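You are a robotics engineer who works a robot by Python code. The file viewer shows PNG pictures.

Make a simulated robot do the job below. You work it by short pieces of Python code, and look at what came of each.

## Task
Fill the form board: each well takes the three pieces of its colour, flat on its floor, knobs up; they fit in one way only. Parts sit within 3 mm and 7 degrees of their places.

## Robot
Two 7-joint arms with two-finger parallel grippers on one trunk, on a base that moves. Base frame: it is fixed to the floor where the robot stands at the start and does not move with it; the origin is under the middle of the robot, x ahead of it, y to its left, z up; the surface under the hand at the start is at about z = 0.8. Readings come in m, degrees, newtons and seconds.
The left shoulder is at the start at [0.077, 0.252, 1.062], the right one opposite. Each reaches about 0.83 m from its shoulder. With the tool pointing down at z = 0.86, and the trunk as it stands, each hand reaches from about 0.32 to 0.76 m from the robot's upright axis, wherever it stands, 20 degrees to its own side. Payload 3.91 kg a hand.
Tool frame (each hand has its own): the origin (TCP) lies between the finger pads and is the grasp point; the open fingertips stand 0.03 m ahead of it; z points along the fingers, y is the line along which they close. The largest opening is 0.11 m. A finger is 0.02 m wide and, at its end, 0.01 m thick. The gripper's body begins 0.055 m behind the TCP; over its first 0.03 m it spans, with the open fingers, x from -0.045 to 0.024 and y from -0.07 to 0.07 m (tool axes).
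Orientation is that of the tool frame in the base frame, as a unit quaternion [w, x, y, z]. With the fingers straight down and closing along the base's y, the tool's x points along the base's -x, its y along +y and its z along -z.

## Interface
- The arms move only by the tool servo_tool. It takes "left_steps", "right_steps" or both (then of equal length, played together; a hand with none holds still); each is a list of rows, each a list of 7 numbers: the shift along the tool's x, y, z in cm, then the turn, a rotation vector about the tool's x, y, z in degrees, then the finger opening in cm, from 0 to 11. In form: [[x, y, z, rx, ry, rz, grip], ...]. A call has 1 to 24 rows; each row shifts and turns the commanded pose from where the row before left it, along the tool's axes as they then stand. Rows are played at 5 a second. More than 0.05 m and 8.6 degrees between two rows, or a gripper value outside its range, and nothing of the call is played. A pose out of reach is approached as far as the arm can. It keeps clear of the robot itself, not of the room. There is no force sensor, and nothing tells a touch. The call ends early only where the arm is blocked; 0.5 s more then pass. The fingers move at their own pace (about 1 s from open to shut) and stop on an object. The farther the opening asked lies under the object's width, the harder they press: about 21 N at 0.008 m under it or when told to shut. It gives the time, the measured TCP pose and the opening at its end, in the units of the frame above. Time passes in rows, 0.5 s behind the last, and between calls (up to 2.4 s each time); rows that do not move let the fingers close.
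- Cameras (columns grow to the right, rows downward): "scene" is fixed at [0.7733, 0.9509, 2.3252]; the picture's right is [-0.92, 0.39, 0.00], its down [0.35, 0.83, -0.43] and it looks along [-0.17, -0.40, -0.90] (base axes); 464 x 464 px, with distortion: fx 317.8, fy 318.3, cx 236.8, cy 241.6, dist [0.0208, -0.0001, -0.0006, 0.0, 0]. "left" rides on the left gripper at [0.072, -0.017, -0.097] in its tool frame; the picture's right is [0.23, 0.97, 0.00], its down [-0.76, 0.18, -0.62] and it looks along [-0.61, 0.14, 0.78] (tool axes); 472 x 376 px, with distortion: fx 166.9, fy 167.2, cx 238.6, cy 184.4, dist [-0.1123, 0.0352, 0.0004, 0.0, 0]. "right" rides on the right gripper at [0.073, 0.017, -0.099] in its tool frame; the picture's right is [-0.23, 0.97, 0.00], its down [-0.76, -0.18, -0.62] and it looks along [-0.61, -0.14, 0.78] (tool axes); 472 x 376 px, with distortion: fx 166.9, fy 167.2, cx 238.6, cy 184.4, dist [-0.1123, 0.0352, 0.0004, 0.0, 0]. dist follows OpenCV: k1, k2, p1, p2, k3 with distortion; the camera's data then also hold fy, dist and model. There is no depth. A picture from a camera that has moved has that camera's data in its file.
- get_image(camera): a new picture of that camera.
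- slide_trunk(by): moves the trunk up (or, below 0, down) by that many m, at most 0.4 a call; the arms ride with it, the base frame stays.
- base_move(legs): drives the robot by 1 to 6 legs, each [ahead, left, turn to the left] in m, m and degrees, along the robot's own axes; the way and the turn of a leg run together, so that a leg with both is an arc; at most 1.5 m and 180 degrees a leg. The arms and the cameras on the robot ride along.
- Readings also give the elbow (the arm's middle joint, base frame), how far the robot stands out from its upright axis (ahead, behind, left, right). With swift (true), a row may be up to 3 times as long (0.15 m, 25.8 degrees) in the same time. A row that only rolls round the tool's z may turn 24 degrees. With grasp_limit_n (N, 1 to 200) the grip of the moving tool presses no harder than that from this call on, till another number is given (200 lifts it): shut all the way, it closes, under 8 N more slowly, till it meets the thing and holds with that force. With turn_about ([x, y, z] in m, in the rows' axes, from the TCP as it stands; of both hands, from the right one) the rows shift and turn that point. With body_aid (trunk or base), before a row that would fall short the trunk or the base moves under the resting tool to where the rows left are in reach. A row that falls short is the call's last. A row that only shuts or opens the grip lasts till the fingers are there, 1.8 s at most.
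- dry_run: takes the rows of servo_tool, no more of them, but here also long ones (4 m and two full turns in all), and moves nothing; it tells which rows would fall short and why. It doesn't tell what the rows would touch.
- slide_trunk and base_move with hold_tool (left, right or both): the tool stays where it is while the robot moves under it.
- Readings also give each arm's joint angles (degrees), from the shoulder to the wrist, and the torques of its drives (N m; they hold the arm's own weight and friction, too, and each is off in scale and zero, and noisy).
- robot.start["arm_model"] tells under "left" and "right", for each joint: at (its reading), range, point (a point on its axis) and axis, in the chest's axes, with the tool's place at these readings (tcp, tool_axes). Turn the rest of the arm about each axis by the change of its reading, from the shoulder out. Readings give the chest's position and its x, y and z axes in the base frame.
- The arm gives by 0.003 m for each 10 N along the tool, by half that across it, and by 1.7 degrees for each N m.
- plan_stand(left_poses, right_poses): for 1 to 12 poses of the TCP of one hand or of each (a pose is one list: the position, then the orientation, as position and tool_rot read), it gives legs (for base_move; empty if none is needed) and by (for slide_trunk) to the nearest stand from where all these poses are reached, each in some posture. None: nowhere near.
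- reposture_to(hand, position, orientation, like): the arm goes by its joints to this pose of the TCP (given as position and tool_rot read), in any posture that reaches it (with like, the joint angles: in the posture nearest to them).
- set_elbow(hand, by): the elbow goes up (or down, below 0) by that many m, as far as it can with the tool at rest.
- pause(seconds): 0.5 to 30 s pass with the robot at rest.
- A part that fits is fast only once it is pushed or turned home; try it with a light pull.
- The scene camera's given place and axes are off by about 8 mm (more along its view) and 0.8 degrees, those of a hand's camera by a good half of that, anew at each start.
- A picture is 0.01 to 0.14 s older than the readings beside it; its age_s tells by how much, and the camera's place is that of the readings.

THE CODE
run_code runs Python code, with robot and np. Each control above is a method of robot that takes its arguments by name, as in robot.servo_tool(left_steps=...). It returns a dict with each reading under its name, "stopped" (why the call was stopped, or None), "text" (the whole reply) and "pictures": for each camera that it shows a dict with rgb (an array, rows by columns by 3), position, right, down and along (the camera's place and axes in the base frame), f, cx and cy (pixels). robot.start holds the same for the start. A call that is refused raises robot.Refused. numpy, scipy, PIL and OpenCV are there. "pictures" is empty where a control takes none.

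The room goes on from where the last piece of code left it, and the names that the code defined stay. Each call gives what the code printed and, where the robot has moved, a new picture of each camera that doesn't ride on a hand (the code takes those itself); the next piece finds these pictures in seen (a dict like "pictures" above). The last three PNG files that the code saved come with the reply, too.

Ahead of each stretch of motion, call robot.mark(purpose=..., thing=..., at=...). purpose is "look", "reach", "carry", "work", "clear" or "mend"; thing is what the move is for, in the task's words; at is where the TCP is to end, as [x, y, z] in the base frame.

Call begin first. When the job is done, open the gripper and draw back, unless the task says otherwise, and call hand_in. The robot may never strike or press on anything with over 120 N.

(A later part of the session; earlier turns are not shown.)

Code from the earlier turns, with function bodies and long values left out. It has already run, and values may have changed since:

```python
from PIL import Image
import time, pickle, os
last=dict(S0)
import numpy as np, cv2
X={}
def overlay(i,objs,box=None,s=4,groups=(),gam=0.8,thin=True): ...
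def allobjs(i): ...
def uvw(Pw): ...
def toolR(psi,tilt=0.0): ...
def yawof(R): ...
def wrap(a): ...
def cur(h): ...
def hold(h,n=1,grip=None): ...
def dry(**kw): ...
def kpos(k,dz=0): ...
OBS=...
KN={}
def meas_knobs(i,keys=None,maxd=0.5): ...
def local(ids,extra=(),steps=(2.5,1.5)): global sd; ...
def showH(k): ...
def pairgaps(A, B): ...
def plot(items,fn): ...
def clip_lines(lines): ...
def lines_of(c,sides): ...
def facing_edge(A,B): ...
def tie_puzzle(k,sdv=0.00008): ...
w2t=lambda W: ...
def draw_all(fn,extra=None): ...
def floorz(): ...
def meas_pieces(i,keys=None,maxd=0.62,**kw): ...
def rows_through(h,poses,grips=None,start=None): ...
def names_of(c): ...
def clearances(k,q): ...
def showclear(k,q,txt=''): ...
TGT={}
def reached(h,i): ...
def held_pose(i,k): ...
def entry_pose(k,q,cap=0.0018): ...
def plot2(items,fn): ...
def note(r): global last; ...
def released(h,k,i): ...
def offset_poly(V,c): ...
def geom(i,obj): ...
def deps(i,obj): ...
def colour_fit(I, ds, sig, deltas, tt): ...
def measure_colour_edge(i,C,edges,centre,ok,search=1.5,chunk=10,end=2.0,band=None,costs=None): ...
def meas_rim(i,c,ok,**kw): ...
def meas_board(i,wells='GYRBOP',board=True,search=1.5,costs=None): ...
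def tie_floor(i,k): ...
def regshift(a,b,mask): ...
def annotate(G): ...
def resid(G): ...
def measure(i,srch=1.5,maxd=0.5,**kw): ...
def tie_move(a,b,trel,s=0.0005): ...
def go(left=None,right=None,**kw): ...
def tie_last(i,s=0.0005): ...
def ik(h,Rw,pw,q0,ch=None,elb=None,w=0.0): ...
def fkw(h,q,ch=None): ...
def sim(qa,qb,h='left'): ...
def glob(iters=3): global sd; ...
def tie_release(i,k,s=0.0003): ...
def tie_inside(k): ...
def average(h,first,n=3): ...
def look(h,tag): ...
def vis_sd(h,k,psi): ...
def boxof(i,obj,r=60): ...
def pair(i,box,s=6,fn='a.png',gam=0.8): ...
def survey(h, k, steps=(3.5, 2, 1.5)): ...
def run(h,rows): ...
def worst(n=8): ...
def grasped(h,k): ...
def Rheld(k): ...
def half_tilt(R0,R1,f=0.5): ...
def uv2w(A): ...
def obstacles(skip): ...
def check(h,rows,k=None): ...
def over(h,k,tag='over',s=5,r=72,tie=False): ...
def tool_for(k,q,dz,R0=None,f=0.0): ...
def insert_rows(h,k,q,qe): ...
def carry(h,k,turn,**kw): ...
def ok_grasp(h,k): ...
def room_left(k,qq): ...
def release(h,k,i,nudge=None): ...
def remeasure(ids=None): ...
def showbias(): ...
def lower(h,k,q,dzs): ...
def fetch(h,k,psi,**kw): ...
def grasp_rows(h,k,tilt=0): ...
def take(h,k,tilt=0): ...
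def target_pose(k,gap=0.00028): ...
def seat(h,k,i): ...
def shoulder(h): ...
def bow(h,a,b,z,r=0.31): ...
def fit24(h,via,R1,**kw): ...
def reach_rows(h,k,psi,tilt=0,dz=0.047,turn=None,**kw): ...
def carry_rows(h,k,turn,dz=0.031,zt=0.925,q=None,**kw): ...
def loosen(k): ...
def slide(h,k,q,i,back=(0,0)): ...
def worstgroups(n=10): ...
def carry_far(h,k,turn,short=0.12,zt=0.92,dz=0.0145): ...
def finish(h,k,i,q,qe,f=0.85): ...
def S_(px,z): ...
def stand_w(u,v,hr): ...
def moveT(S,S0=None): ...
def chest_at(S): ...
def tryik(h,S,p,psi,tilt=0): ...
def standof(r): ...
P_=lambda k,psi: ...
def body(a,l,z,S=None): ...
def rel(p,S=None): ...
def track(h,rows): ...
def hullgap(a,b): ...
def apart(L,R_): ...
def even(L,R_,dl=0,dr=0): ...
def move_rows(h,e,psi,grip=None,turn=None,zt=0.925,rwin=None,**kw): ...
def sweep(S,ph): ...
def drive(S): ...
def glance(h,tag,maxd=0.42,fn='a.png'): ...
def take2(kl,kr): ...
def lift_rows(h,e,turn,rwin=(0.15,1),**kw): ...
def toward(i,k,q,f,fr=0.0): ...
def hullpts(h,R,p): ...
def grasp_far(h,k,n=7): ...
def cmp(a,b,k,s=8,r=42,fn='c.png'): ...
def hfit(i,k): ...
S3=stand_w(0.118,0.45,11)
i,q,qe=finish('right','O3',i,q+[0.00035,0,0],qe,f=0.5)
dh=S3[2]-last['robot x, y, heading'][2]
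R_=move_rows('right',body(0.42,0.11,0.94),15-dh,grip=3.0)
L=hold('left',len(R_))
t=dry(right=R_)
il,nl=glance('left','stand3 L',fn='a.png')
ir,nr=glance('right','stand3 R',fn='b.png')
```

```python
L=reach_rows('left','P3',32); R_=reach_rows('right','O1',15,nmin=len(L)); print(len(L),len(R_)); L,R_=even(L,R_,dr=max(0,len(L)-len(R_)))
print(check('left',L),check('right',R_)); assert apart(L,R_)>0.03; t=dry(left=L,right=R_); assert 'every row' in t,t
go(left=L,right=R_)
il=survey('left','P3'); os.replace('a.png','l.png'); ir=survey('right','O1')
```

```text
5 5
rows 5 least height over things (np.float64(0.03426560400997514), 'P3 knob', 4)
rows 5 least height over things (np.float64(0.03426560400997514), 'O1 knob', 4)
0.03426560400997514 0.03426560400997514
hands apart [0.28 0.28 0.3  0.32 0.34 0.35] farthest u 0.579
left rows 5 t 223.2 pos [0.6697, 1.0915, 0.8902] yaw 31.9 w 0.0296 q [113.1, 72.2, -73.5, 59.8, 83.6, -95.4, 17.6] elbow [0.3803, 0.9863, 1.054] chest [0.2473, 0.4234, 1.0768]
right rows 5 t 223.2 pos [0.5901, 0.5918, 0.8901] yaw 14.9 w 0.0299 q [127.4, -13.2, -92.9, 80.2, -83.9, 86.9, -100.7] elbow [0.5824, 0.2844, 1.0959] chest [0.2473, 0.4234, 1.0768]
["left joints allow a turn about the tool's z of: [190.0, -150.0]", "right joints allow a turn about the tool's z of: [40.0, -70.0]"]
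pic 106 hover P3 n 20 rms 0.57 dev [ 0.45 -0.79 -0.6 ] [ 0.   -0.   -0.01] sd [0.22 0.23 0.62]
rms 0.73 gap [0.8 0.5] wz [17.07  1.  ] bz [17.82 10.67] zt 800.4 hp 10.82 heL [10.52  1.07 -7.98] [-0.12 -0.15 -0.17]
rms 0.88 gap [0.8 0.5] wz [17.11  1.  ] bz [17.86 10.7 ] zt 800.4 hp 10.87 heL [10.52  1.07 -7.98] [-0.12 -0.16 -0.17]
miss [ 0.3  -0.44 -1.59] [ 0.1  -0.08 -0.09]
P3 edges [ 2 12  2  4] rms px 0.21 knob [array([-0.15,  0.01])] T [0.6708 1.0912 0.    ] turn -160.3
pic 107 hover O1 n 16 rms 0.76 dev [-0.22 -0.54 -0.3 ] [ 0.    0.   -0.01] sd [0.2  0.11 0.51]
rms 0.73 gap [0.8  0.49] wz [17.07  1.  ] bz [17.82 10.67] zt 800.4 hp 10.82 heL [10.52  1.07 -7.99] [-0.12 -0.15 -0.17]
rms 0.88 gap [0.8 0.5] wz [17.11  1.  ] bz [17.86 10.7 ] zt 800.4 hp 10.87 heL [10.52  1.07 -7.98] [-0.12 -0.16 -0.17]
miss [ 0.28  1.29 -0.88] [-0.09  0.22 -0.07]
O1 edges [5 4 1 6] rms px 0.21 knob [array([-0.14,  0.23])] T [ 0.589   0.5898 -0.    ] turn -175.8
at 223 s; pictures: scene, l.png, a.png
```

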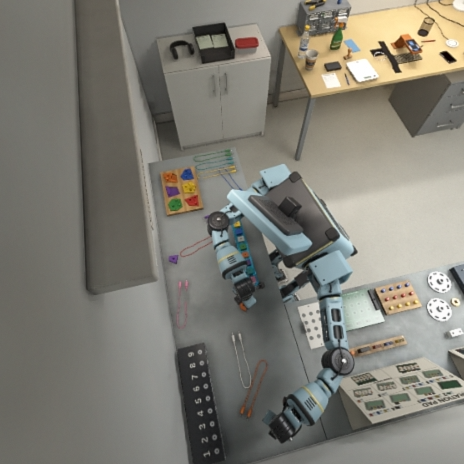

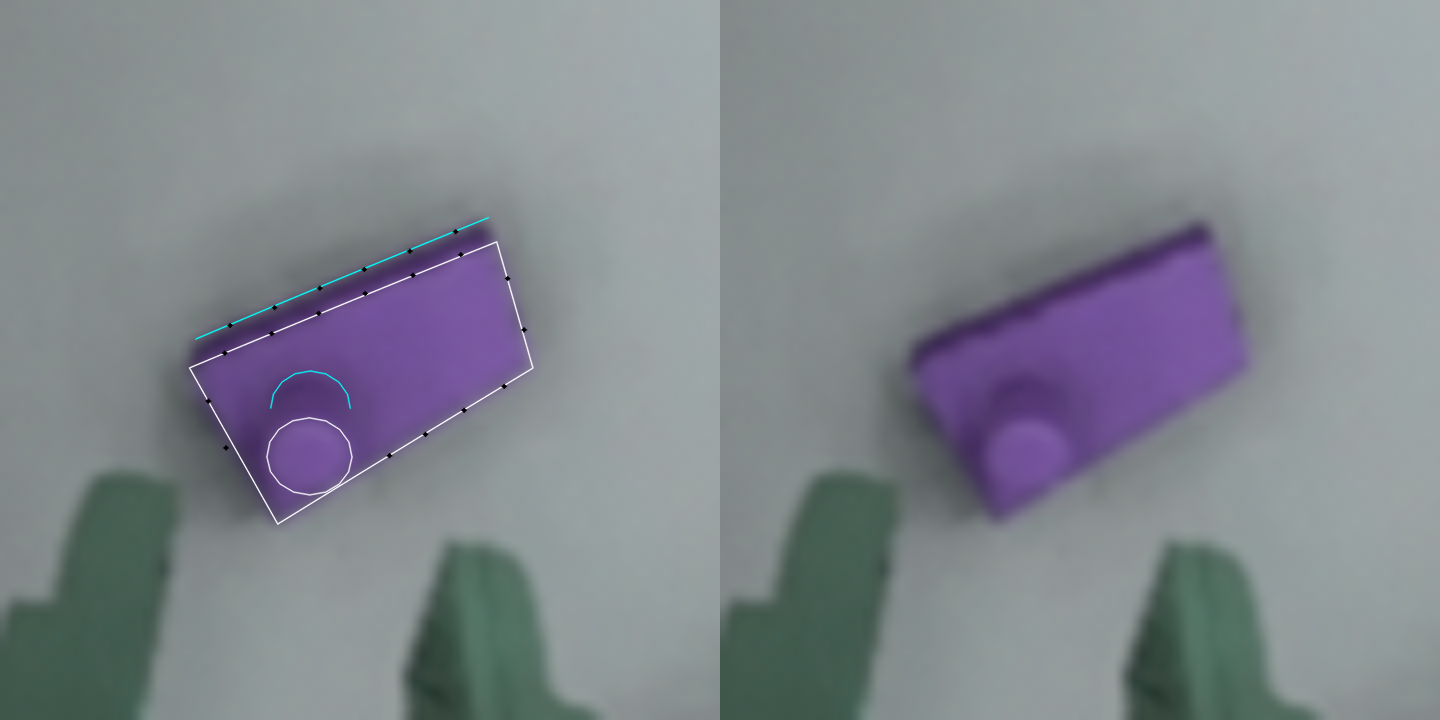

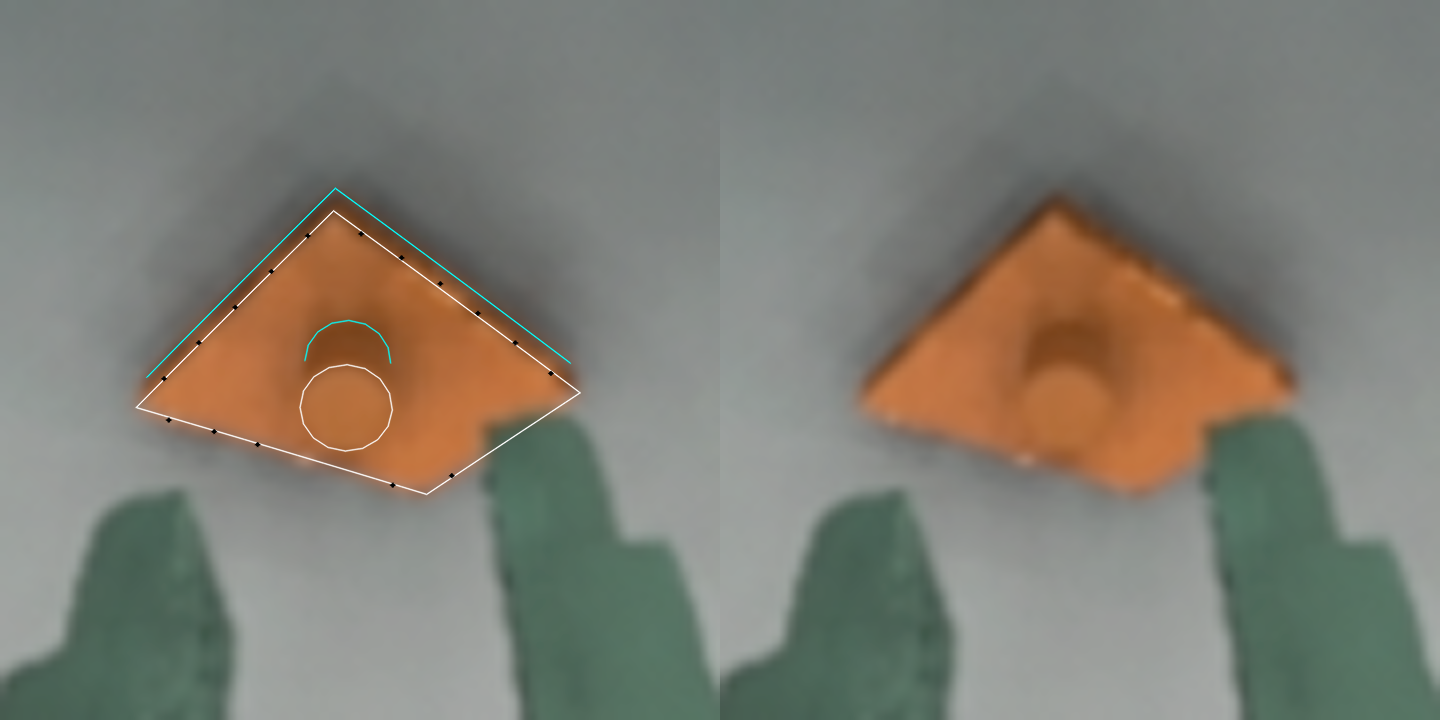

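```python
loosen('P3'); loosen('O1'); glob()
il,ir=take2('P3','O1')
B3_=stand_w(0.125,0.06,-9.5); dh=B3_[2]-last['robot x, y, heading'][2]
for k in('P3','O1','P1'): print(k,rel(np.r_[X['N'+k][:2],0],B3_).round(3))
print('P1 at',rel(kpos('P1'),B3_))
tryik('left',B3_,np.r_[X['NP3'][:2],0.855],-128); tryik('right',B3_,np.r_[X['NO1'][:2],0.855],-161); tryik('left',B3_,np.r_[X['NP1'][:2],0.855],-157); tryik('left',B3_,kpos('P1'),-5)
tl=-160.3-dh; tr=-175.8-dh; print(tl,tr)
L=lift_rows('left',body(0.54,0.07,0.93),tl+8,rwin=(0.1,1)); R_=lift_rows('right',body(0.50,-0.24,0.93),tr+30,rwin=(0.15,1)); print(len(L),len(R_))
L,R_=even(L,R_); check('left',L,'P3'); check('right',R_,'O1'); apart(L,R_); print(dry(left=L,right=R_))
sweep(B3_,{'left':track('left',L)[-1],'right':track('right',R_)[-1]})
```

```text
rms 0.73 gap [0.8  0.49] wz [17.07  1.  ] bz [17.82 10.67] zt 800.4 hp 10.82 heL [10.52  1.07 -7.99] [-0.12 -0.15 -0.17]
left correction [ -0.6   1.  -45.9]
right correction [ -0.3  -1.2 -46.4]
left rows 6 t 225.1 pos [0.6727, 1.0934, 0.8443] yaw 31.9 w 0.0108 q [109.7, 71.9, -77.7, 58.9, 86.3, -88.5, 17.3] elbow [0.3845, 0.9878, 1.0445] chest [0.2472, 0.4234, 1.0773]
right rows 6 t 225.1 pos [0.59, 0.5907, 0.845] yaw 14.8 w 0.0109 q [123.1, -13.5, -96.9, 79.8, -87.3, 83.3, -100.6] elbow [0.5858, 0.2839, 1.0702] chest [0.2472, 0.4234, 1.0773]
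["left joints allow a turn about the tool's z of: [190.0, -150.0]", "right joints allow a turn about the tool's z of: [190.0, -70.0]"]
pic 108 grasp P3 n 16 rms 0.50 dev [-0.74 -0.75 -0.6 ] [-0.01  0.   -0.  ] sd [0.43 0.48 0.44]
rms 0.73 gap [0.8  0.49] wz [17.07  1.  ] bz [17.83 10.67] zt 800.4 hp 10.82 heL [10.53  1.08 -7.99] [-0.12 -0.15 -0.17]
miss [0.93 0.78 0.57] [ 0.17  0.05 -0.06]
HP3 [ 1.07 -0.05 44.09] [-31.69   0.11   0.01] sd [0.42 0.33 0.55] [0.39 0.16 0.17]
turned in the grip by 0.16 width 0.0108
pic 109 grasp O1 n 35 rms 0.89 dev [ 0.28 -0.11  0.1 ] [-0.01 -0.01  0.08] sd [0.37 0.44 0.28]
rms 0.73 gap [0.8 0.5] wz [17.08  1.  ] bz [17.84 10.68] zt 800.4 hp 10.84 heL [10.53  1.07 -7.99] [-0.12 -0.16 -0.17]
miss [1.04 1.07 0.86] [-0.14  0.28 -0.05]
HO1 [ 0.22  0.13 44.37] [-14.73  -0.05  -0.35] sd [0.24 0.19 0.36] [0.26 0.15 0.17]
turned in the grip by 0.07 width 0.0109
P3 [ 0.58  -0.007  0.   ]
O1 [ 0.596 -0.113  0.   ]
P1 [ 0.6   -0.032  0.   ]
P1 at [0.59584092 0.3982002  0.84427195]
left psi -128 reach 0.568 err 0.0 [119.   5. -89.  67.  87. -89. -47.] elbow uv [0.57 0.24 1.05]
right psi -161 reach 0.539 err 0.0 [119.  22. -89.  77. -93.  89.  17.] elbow uv [ 0.46 -0.35  1.05]
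left psi -157 reach 0.598 err 0.0 [119.  -3. -89.  54.  87. -89. -82.] elbow uv [0.56 0.2  1.05]
left psi -5 reach 0.541 err 0.0 [117.  52. -88.  76.  88. -87.  38.] elbow uv [0.51 0.5  1.05]
-140.4 -155.9
21 19
rows 21 least height over things (9, '')
rows 21 least height over things (9, '')
hands apart [0.35 0.35 0.35 0.35 0.36 0.37 0.36 0.35 0.34 0.33 0.31 0.28 0.25 0.24 0.23 0.22 0.2  0.19 0.18 0.17 0.16 0.16] farthest u 0.715
every row is in reach
base u,v | left knee | right knee | hands u
[[ 0.119  0.446  0.279  0.628  0.333  0.333  0.697  0.715]
 [ 0.127  0.398  0.294  0.573  0.336  0.276  0.711  0.717]
 [ 0.133  0.35   0.308  0.517  0.336  0.219  0.723  0.716]
 [ 0.137  0.302  0.319  0.461  0.334  0.162  0.733  0.715]
 [ 0.139  0.253  0.328  0.405  0.33   0.105  0.739  0.71 ]
 [ 0.138  0.205  0.334  0.348  0.323  0.048  0.742  0.702]
 [ 0.136  0.156  0.337  0.291  0.314 -0.008  0.742  0.691]
 [ 0.132  0.108  0.338  0.234  0.302 -0.064  0.738  0.677]
 [ 0.125  0.06   0.337  0.177  0.288 -0.119  0.732  0.659]]
at 225 s; pictures: scene, l.png, r.png
```

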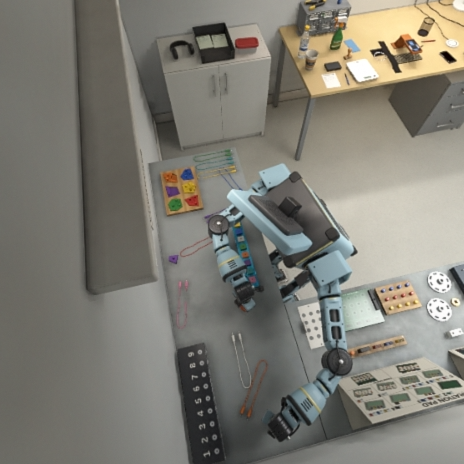

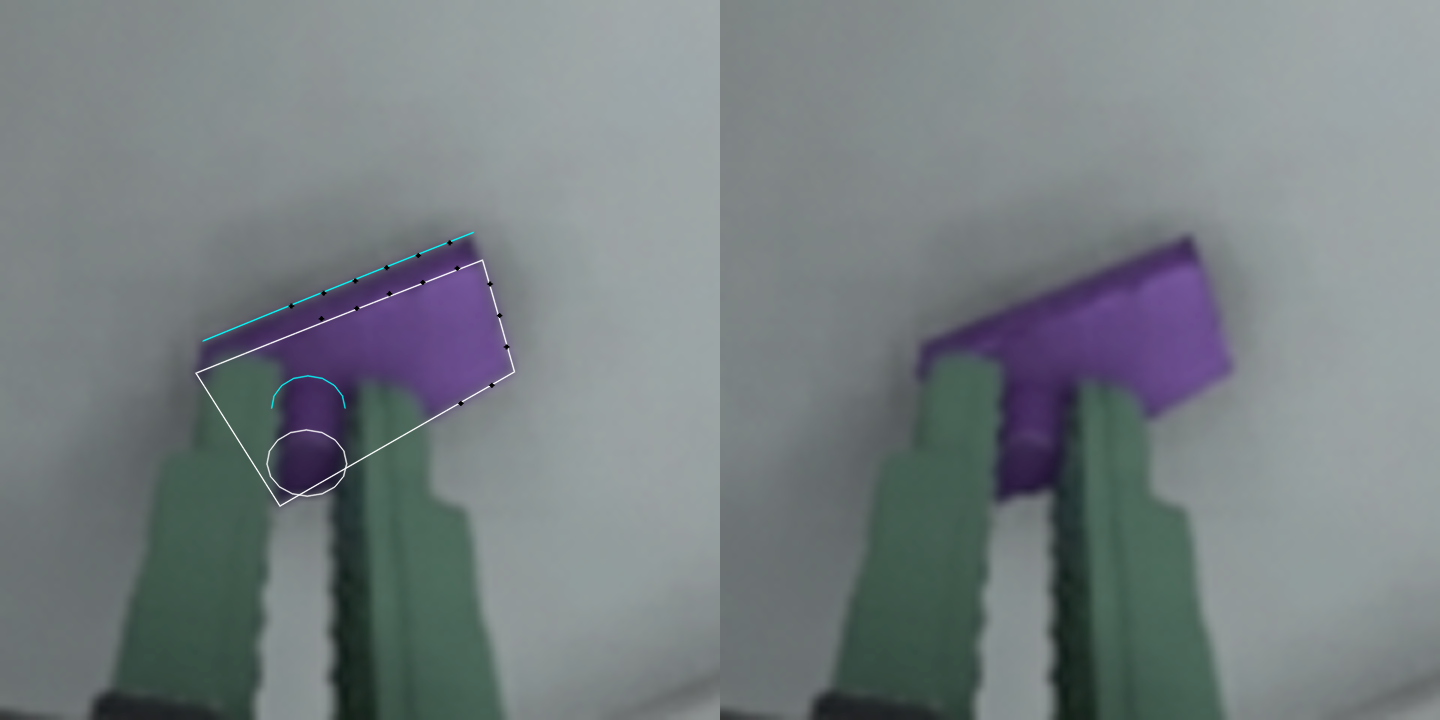

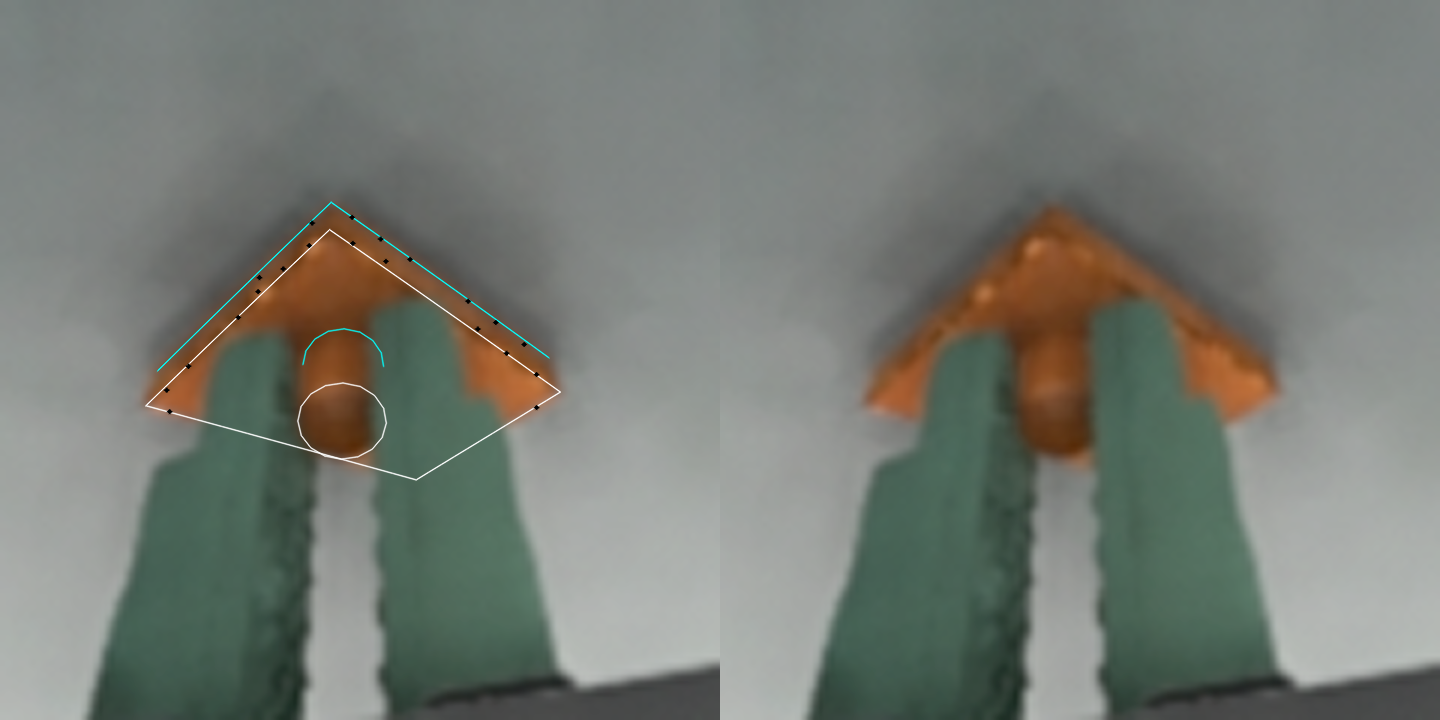

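```python
B3_=stand_w(0.125,0.05,-9.5)
robot.mark(purpose='carry',thing='purple piece and orange piece',at=tool_for('P3',X['NP3'],0)[1].round(3).tolist())
go(left=L,right=R_); r=drive(B3_)
il=look('left','way P3'); ir=look('right','way O1'); local([il,ir],steps=(3.5,2.5,1.5)); glob(); showH('P3'); showH('O1'); hfit(il,'P3'); hfit(ir,'O1')
o=np.vstack([np.array(overlay(i,allobjs(i),(0,0,472,230),3,OBS[i])) for i in(il,ir)]); Image.fromarray(o).save('a.png')
k='P3'; showclear(k,entry_pose(k,target_pose(k)),'entry'); showclear(k,target_pose(k),'target'); print(room_left(k,target_pose(k)))
```

```text
left rows 21 t 229.8 pos [0.7306, 0.5018, 0.9321] yaw -100.0 w 0.0108 q [118.1, 19.6, -77.4, 87.4, 86.4, -101.0, -34.0] elbow [0.5786, 0.7673, 1.0648] chest [0.2461, 0.424, 1.0872]
right rows 21 t 229.8 pos [0.6923, 0.188, 0.9298] yaw -110.9 w 0.0109 q [131.5, 50.0, -95.4, 107.9, -83.1, 89.7, -10.4] elbow [0.5042, -0.0638, 1.1152] chest [0.2461, 0.424, 1.0872]
["left joints allow a turn about the tool's z of: [130.0, -200.0]", "right joints allow a turn about the tool's z of: [180.0, -160.0]"]
base [0.1329, 0.0331, -18.9] uv [0.126 0.054] rel heading -9.6 stopped None t 233.6 asked [  0.131   0.029 -18.8  ]
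left [0.6654, -0.0776, 0.9326] 0.0108 [118.2, 19.7, -77.4, 87.6, 86.4, -101.0, -34.4]
right [0.5229, -0.3567, 0.9295] 0.0109 [131.5, 50.0, -95.4, 107.9, -83.1, 89.6, -10.4]
pic 110 way P3 n 35 rms 0.64 dev [ 0.38  0.42 -0.01] [ 0.   -0.01 -0.03] sd [0.13 0.1  0.12]
pic 111 way O1 n 35 rms 0.64 dev [-0.21 -1.3  -0.09] [ 0.   -0.    0.03] sd [0.24 0.14 0.77]
rms 0.73 gap [0.79 0.5 ] wz [17.09  1.  ] bz [17.84 10.69] zt 800.4 hp 10.84 heL [10.52  1.07 -7.99] [-0.12 -0.15 -0.17]
HP3 [ 1.06 -0.05 44.13] [-31.72   0.11   0.  ] sd [0.41 0.33 0.55] [0.36 0.16 0.17]
HO1 [ 0.25  0.04 44.33] [-15.15   0.02  -0.38] sd [0.22 0.18 0.31] [0.17 0.15 0.17]
110 way P3 n 4 rms 0.28 [ 1.01 -0.13 44.13] [-31.97   0.11   0.01] sd [0.39 0.48 0.4 ] [0.87 0.34 1.14]
111 way O1 n 19 rms 0.63 [ 0.25 -0.01 44.29] [-15.33   0.2   -0.53] sd [0.19 0.08 0.3 ] [0.28 0.29 0.67]
entry P3 walls [0.89 1.11] pieces {'P2': 0.93}
target P3 walls [0.28 0.28] pieces {'P2': 1.61}
{'P1': 0.95}
at 234 s; pictures: scene, a.png
```

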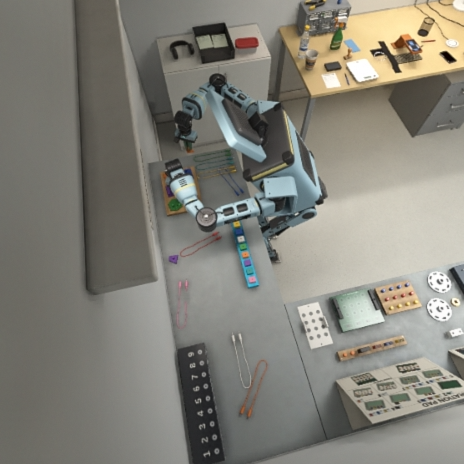

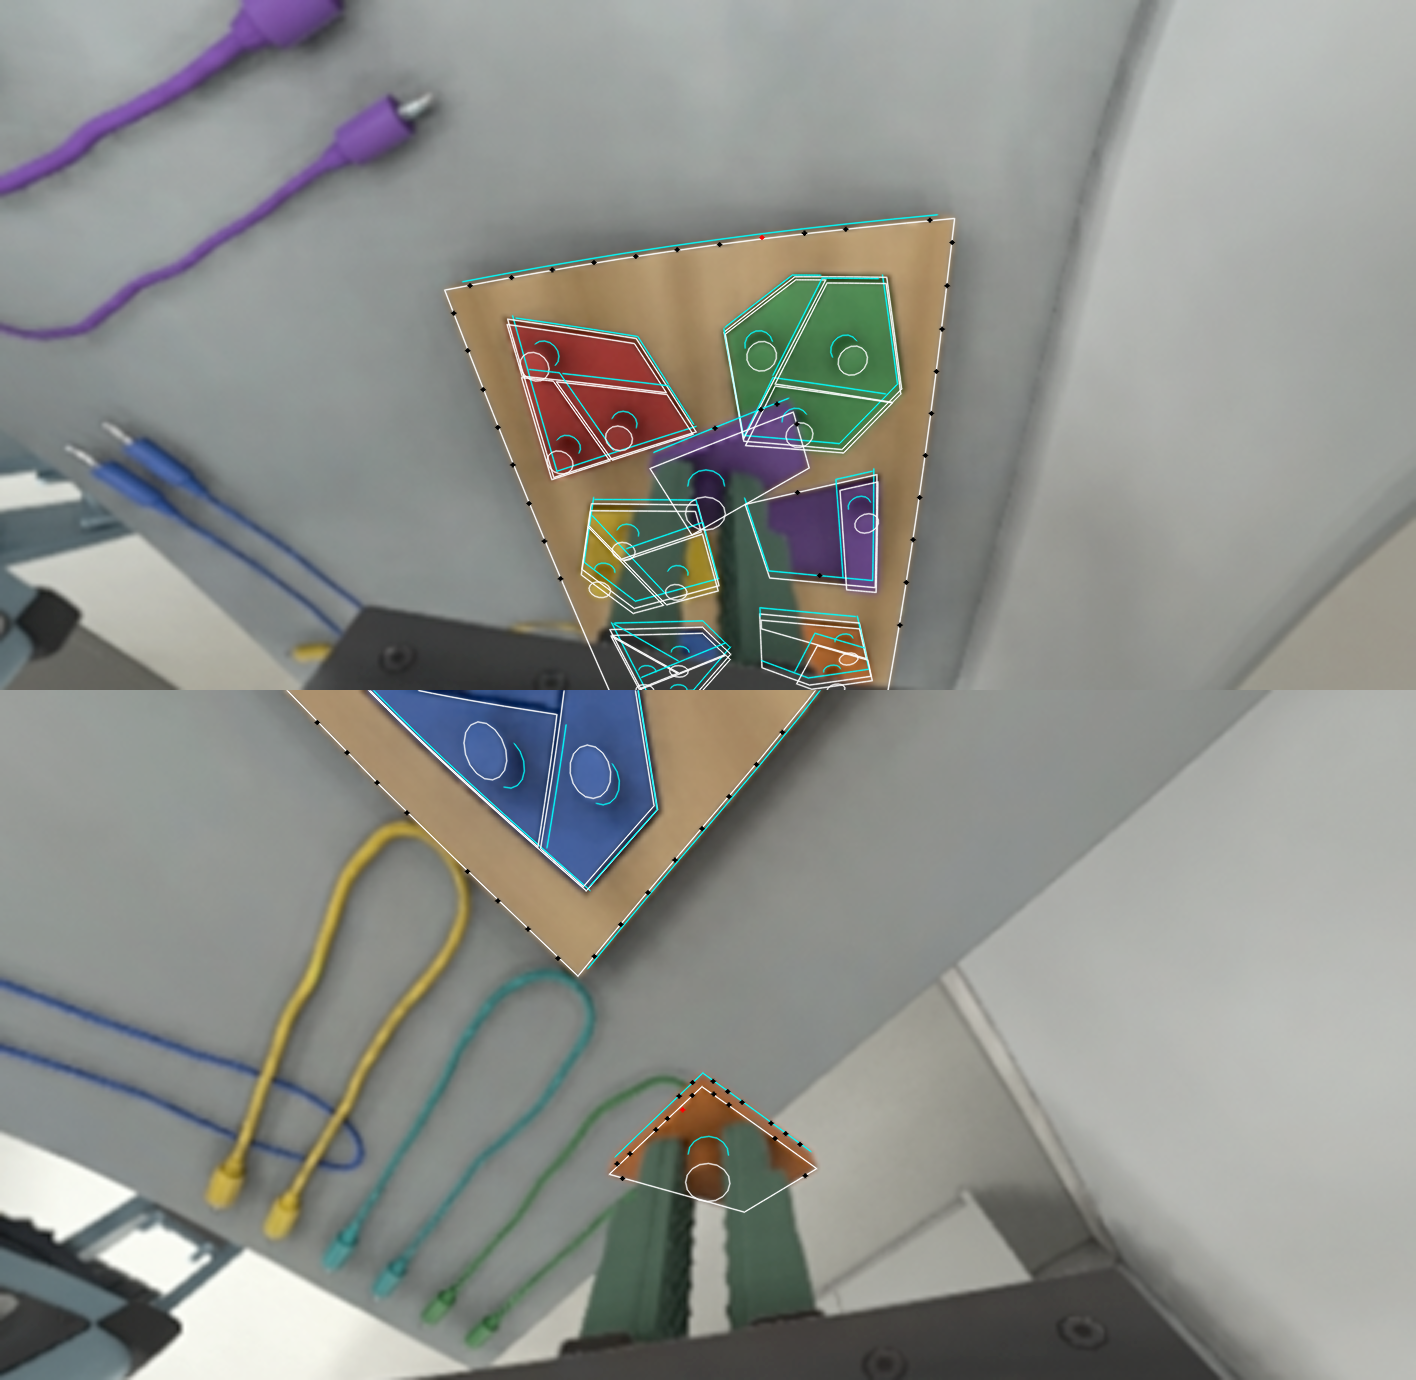

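```python
k='P3'; R1,e=tool_for(k,target_pose(k),0.016); tl=wrap(yawof(R1)-yawof(cur('left')[0])); print(tl)
L=carry_rows('left',k,tl,dz=0.016,zt=0.91,nmin=6); assert apart(L,hold('right',len(L)))>0.03
run('left',L); i,q,qe=over('left',k)
```

```text
-7.979903240793135
to [ 0.679  -0.1551  0.8713] yaw -128.6 uv [ 0.695 -0.043  0.871]
rows 6 least height over things (np.float64(-0.010915575765769514), 'P2 knob', 5)
hands apart [0.16 0.15 0.13 0.11 0.09 0.09 0.09] farthest u 0.758
left rows 6 t 235.4 pos [0.6794, -0.1552, 0.8696] yaw -128.5 w 0.0108 q [114.9, 5.7, -80.4, 68.4, 80.3, -95.5, -47.9] elbow [0.5992, 0.1457, 1.0361] chest [0.1854, 0.0162, 1.0806]
["left joints allow a turn about the tool's z of: [120.0, -230.0]"]
pic 112 over P3 n 38 rms 0.49 dev [-0.04  0.38  0.19] [ 0.03  0.01 -0.  ] sd [0.08 0.06 0.09]
rms 0.73 gap [0.79 0.5 ] wz [17.09  1.  ] bz [17.84 10.69] zt 800.4 hp 10.84 heL [10.52  1.08 -7.99] [-0.12 -0.15 -0.17]
miss [-0.53  1.08 -0.91] [-0.04 -0.04  0.01]
now P3 walls [0.39 0.06] pieces {'P2': 1.52}
entry P3 walls [0.89 1.11] pieces {'P2': 0.93}
target P3 walls [0.28 0.28] pieces {'P2': 1.61}
dz 15.09 off entry [-0.5   1.06] 0.01 tilt [ 0.06 -0.19] [19.21, -0.3, 8.12, 1.08, -0.06, -0.11, 0.05]
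at 235 s; pictures: scene, a.png
```

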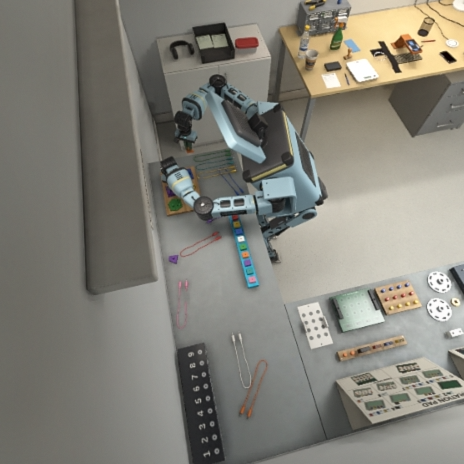

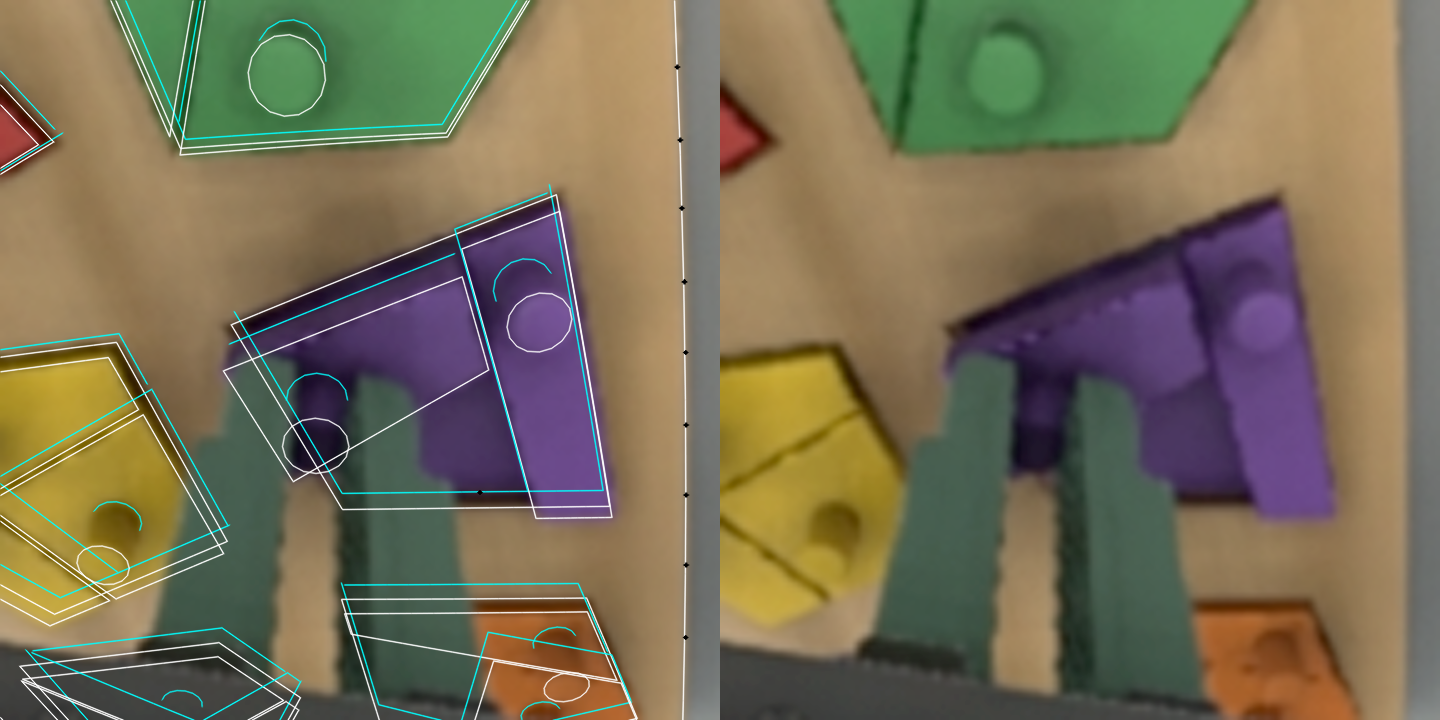

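```python
lower('left','P3',toward(i,'P3',qe,0.75,0.0),[13.5,12,10,8.4])
i,q,qe=over('left','P3','low',6,60)
```

```text
correction [ 0.37 -0.8 ] yaw -0.00
left rows 4 t 236.4 pos [0.6792, -0.1555, 0.8641] yaw -128.5 w 0.0108 q [114.4, 5.5, -80.6, 68.0, 79.8, -94.9, -48.1] elbow [0.5965, 0.1447, 1.0332] chest [0.1854, 0.0161, 1.0805]
["left joints allow a turn about the tool's z of: [120.0, -220.0]"]
pic 113 low P3 n 36 rms 0.51 dev [ 0.43  0.26 -0.43] [-0. -0.  0.] sd [0.08 0.06 0.1 ]
rms 0.73 gap [0.79 0.5 ] wz [17.09  1.  ] bz [17.84 10.69] zt 800.4 hp 10.84 heL [10.53  1.08 -8.  ] [-0.12 -0.15 -0.17]
miss [ 0.23 -0.24  0.57] [-0.04 -0.05  0.02]
now P3 walls [1.04 1.09] pieces {'P2': 0.78}
entry P3 walls [0.89 1.11] pieces {'P2': 0.93}
target P3 walls [0.28 0.28] pieces {'P2': 1.61}
dz 8.97 off entry [0.15 0.  ] 0.03 tilt [ 0.11 -0.22] [18.67, -0.23, 7.9, 1.27, -0.11, -0.05, 0.02]
at 236 s; pictures: scene, a.png
```

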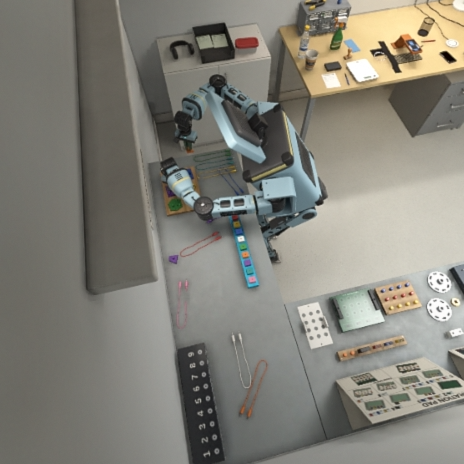

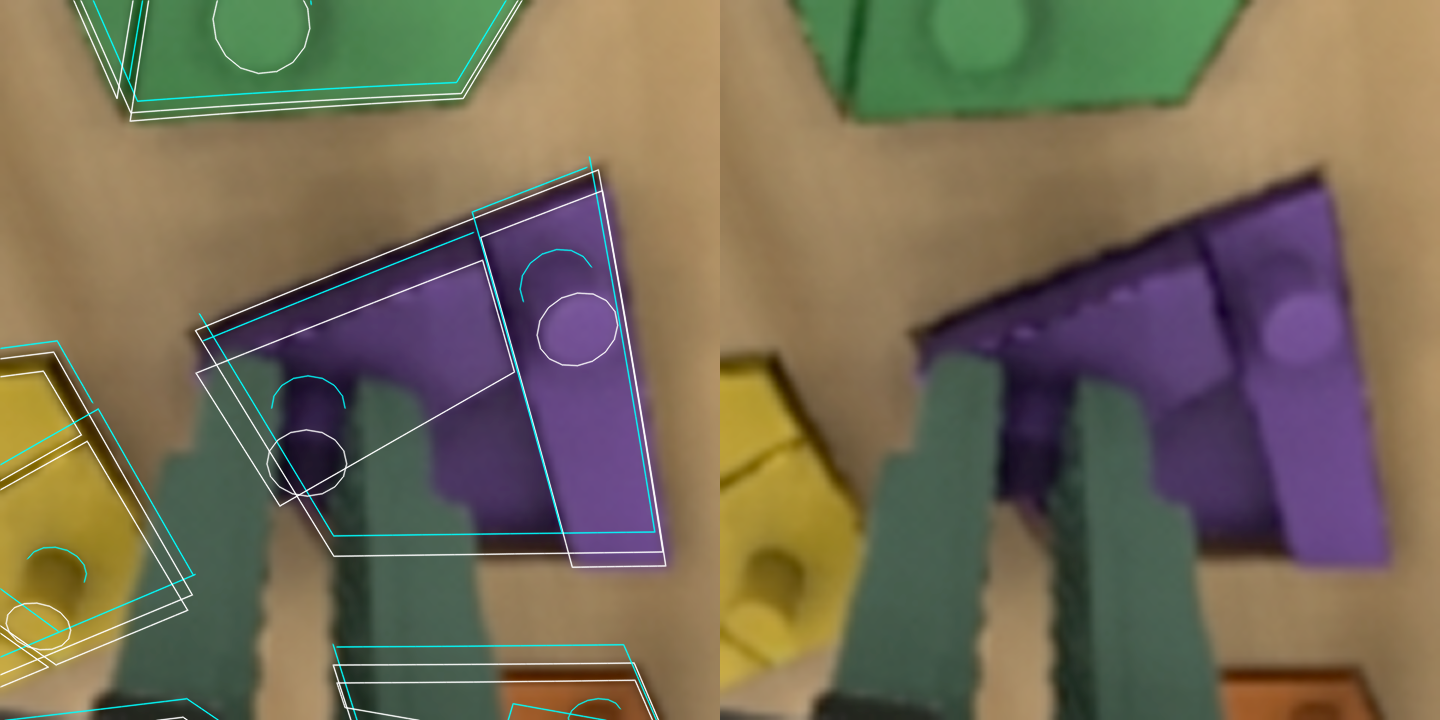

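```python
i,q,qe=finish('left','P3',i,q,qe,f=0.5)
```

```text
entry corr [-0.08 -0.  ] final corr [-0.66  0.75]
left rows 4 t 237.6 pos [0.6781, -0.1543, 0.8571] yaw -128.5 w 0.0108 q [113.6, 5.6, -80.9, 68.1, 79.3, -94.4, -48.0] elbow [0.5972, 0.1429, 1.0279] chest [0.1852, 0.0162, 1.0806]
["left joints allow a turn about the tool's z of: [120.0, -220.0]"]
pic 114 in P3 n 35 rms 0.66 dev [0.75 0.13 0.13] [ 0.01  0.01 -0.01] sd [0.08 0.06 0.09]
rms 0.73 gap [0.79 0.5 ] wz [17.09  1.  ] bz [17.84 10.7 ] zt 800.4 hp 10.84 heL [10.54  1.08 -8.  ] [-0.12 -0.15 -0.17]
miss [ 0.14 -0.02  1.02] [ 0.04 -0.    0.12]
now P3 walls [0.53 0.3 ] pieces {'P2': 1.35}
entry P3 walls [0.89 1.11] pieces {'P2': 0.93}
target P3 walls [0.28 0.28] pieces {'P2': 1.61}
dz 1.41 off entry [-0.34  0.77] 0.09 tilt [ 0.11 -0.18] [18.68, -1.34, 7.49, 0.97, -0.03, 0.08, -0.01]
room left {'P1': 0.95} at best {'P1': 0.95}
at 238 s; pictures: scene, a.png
```

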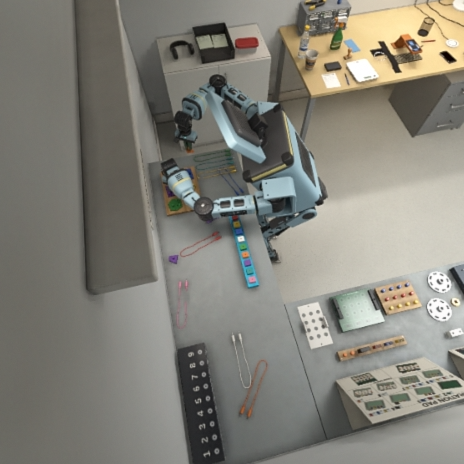

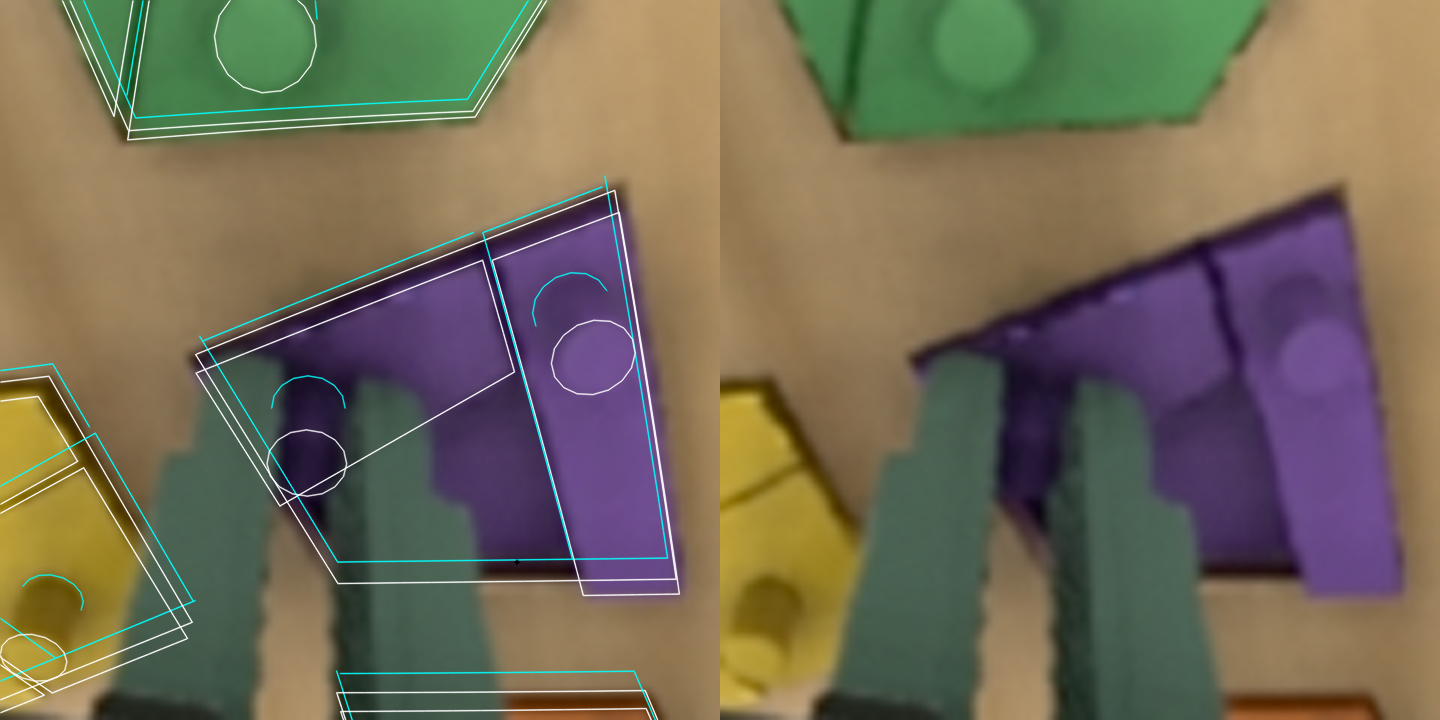

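```python
j=release('left','P3',i)
print(toolR(-5,3.5).round(3),[(psi,round(float(vis_sd('left','P1',psi)),2)) for psi in(-30,-20,-10,-5,0,10,20)])
sg=1 if toolR(-5,3.5)[0,2]>0 else -1; TILT=3.5*sg; print('tilt',TILT)
L=reach_rows('left','P1',-5,tilt=TILT); tg=TGT['left']; print(len(L),uvw(tg[1]))
k='O1'; qe=entry_pose(k,target_pose(k)); showclear(k,qe,'entry')
R1,e=tool_for(k,qe,0.017); tr=wrap(yawof(R1)-yawof(cur('right')[0])); print(tr)
R_=carry_rows('right',k,tr,dz=0.017,zt=0.92,nmin=9); print(len(R_))
L,R_=even(L,R_,dr=max(5,len(L)-len(R_))); check('left',L); apart(L,R_); print(dry(left=L,right=R_))
print([round(max(uvw(P_)[0] for P_ in hullpts('left',*x)),3) for x in track('left',L)])
```

```text
left rows 1 t 238.2 pos [0.678, -0.1545, 0.8571] yaw -128.5 w 0.0195 q [113.7, 5.6, -80.9, 68.2, 79.3, -94.4, -48.0] elbow [0.5987, 0.1457, 1.0286] chest [0.1853, 0.0161, 1.0805]
["left joints allow a turn about the tool's z of: [120.0, -220.0]"]
pic 115 open P3 n 32 rms 0.55 dev [ 0.58  0.19 -0.08] [-0.   -0.   -0.02] sd [0.07 0.07 0.08]
hand moved on release [-0.24 -0.22  0.07]
left at P3 walls [0.53 0.3 ] pieces {'P2': 1.35}
[[-0.994  0.087 -0.061]
 [ 0.087  0.996  0.005]
 [ 0.061  0.    -0.998]] [(-30, 0.33), (-20, 0.34), (-10, 0.28), (-5, 0.26), (0, 0.26), (10, 0.23), (20, 0.23)]
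tilt -3.5
19 [0.77655083 0.35423686 0.89128568]
entry O1 walls [1.1  0.89] pieces {'O2': 0.93, 'O3': 1.07}
-29.392009626245652
to [ 0.6611 -0.2607  0.8725] yaw -160.4 uv [ 0.694 -0.15   0.872]
rows 9 least height over things (np.float64(0.006509623390934749), 'O2', 8)
9
rows 19 least height over things (np.float64(0.025771734081665443), 'P3 knob', 3)
hands apart [0.09 0.09 0.09 0.09 0.1  0.12 0.16 0.19 0.22 0.25 0.28 0.31 0.33 0.34 0.34 0.35 0.36 0.37 0.38 0.39] farthest u 0.830
every row is in reach
[np.float64(0.757), np.float64(0.757), np.float64(0.757), np.float64(0.757), np.float64(0.758), np.float64(0.762), np.float64(0.767), np.float64(0.773), np.float64(0.782), np.float64(0.794), np.float64(0.804), np.float64(0.813), np.float64(0.82), np.float64(0.825), np.float64(0.829), np.float64(0.83), np.float64(0.828), np.float64(0.824), np.float64(0.824), np.float64(0.824)]
at 238 s; pictures: scene, o.png
```

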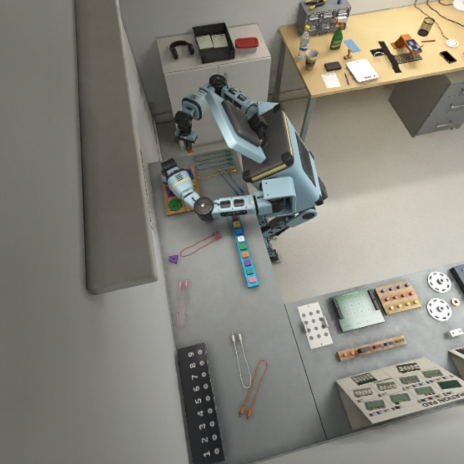

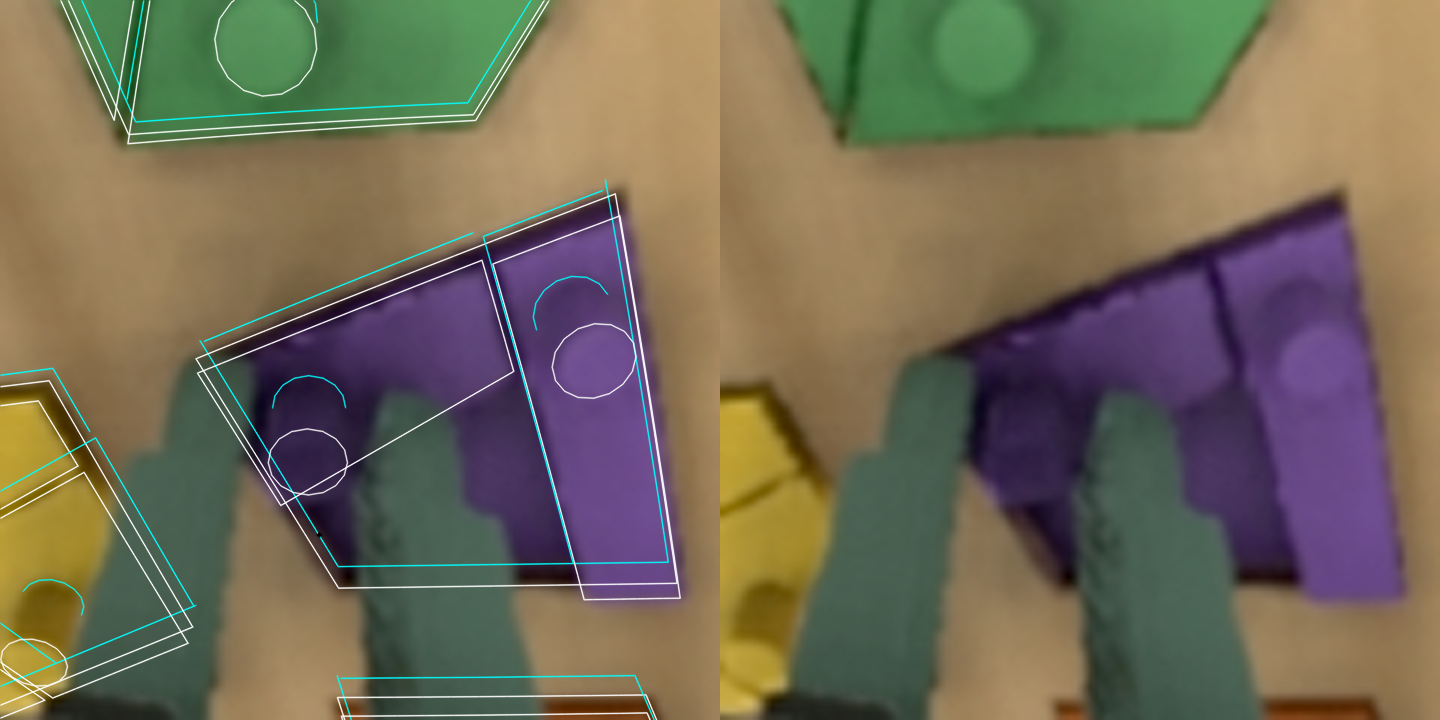

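```python
def W3(u,v,z): return np.r_[np.array(uv2w([(u,v)])).ravel(),z]
R0,p0=cur('left'); R1,e=tg
L=fit24('left',[p0+[0,0,0.015],p0+[0,0,0.05],W3(0.70,0.01,0.925),W3(0.735,0.30,0.925),e],R1,grip=3.0,turn=-5-yawof(R0),rwin=(0.15,0.95),gwin=(0.3,0.7)); TGT['left']=tg
R_=carry_rows('right','O1',tr,dz=0.017,zt=0.92,nmin=9); L,R_=even(L,R_,dr=max(5,len(L)-len(R_)))
assert check('left',L)>0.01 and apart(L,R_)>0.04; um=[max(uvw(P_)[0] for P_ in hullpts('left',*x)) for x in track('left',L)]; print(np.round(um,3)); assert max(um)<0.826
t=dry(left=L,right=R_); assert 'every row' in t,t
robot.mark(purpose='carry',thing='orange piece',at=tool_for('O1',X['NO1'],0)[1].round(3).tolist())
go(left=L,right=R_); print('stands out',last['stands out'],'beyond tcp',last['stands out'][0]-rel(last['left_position'])[0])
il=survey('left','P1'); os.replace('a.png','l.png'); i,q,qe=over('right','O1'); showH('O1')
```

```text
to [ 0.6611 -0.2607  0.8725] yaw -160.4 uv [ 0.694 -0.15   0.872]
rows 9 least height over things (np.float64(0.006509623390934749), 'O2', 8)
rows 20 least height over things (np.float64(0.02259272514762678), 'P3 knob', 3)
hands apart [0.09 0.09 0.09 0.09 0.1  0.12 0.15 0.18 0.21 0.23 0.26 0.29 0.32 0.34 0.35 0.36 0.37 0.37 0.38 0.38 0.39] farthest u 0.824
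[0.757 0.757 0.757 0.757 0.757 0.759 0.76  0.763 0.77  0.778 0.785 0.791 0.795 0.8   0.805 0.809 0.812 0.813 0.819 0.823 0.824]
left rows 20 t 242.7 pos [0.8248, 0.2241, 0.8894] yaw -5.0 w 0.0302 q [112.7, 53.5, -72.8, 79.6, 80.7, -95.9, 38.5] elbow [0.574, 0.4141, 1.0362] chest [0.1864, 0.0166, 1.0756]
right rows 20 t 242.7 pos [0.6629, -0.2609, 0.8741] yaw -160.3 w 0.0109 q [127.0, 20.2, -98.1, 75.5, -83.9, 84.9, 16.0] elbow [0.3952, -0.4163, 1.0888] chest [0.1864, 0.0166, 1.0756]
["left joints allow a turn about the tool's z of: [210.0, -130.0]", "right joints allow a turn about the tool's z of: [160.0, -180.0]"]
stands out [0.693, 0.311, 0.573, 0.411] beyond tcp 0.10020698361942826
pic 116 hover P1 n 19 rms 0.63 dev [-0.6  -0.54  0.42] [-0.    0.    0.01] sd [0.25 0.12 0.58]
rms 0.73 gap [0.79 0.5 ] wz [17.1  1. ] bz [17.85 10.7 ] zt 800.4 hp 10.84 heL [10.55  1.08 -8.01] [-0.12 -0.15 -0.17]
rms 0.87 gap [0.8 0.5] wz [17.13  1.  ] bz [17.88 10.72] zt 800.4 hp 10.89 heL [10.55  1.08 -8.  ] [-0.12 -0.16 -0.17]
miss [ 0.49 -0.1  -1.49] [ 0.06  0.3  -0.01]
P1 edges [7 6 2 4] rms px 0.19 knob [array([-0.13,  0.14])] T [ 0.8253  0.224  -0.    ] turn -156.6
pic 117 over O1 n 45 rms 0.78 dev [-0.51 -0.3  -0.71] [ 0.01  0.07 -0.02] sd [0.05 0.07 0.09]
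rms 0.73 gap [0.79 0.5 ] wz [17.1  1. ] bz [17.85 10.7 ] zt 800.5 hp 10.84 heL [10.55  1.08 -8.01] [-0.12 -0.15 -0.17]
miss [1.75 0.58 1.78] [-0.12  0.24  0.11]
now O1 walls [2.46 2.32] pieces {'O2': -0.41, 'O3': -0.1}
entry O1 walls [1.11 0.9 ] pieces {'O2': 0.94, 'O3': 1.07}
target O1 walls [1.1  0.91] pieces {'O2': 0.93, 'O3': 1.07}
dz 18.76 off entry [1.54 0.44] 0.13 tilt [0.01 0.09] [19.75, -0.29, 7.35, -1.12, 0.01, -0.02, 0.06]
HO1 [ 0.23  0.07 44.33] [-15.14   0.01  -0.39] sd [0.22 0.18 0.3 ] [0.17 0.15 0.17]
at 243 s; pictures: scene, l.png, a.png
```

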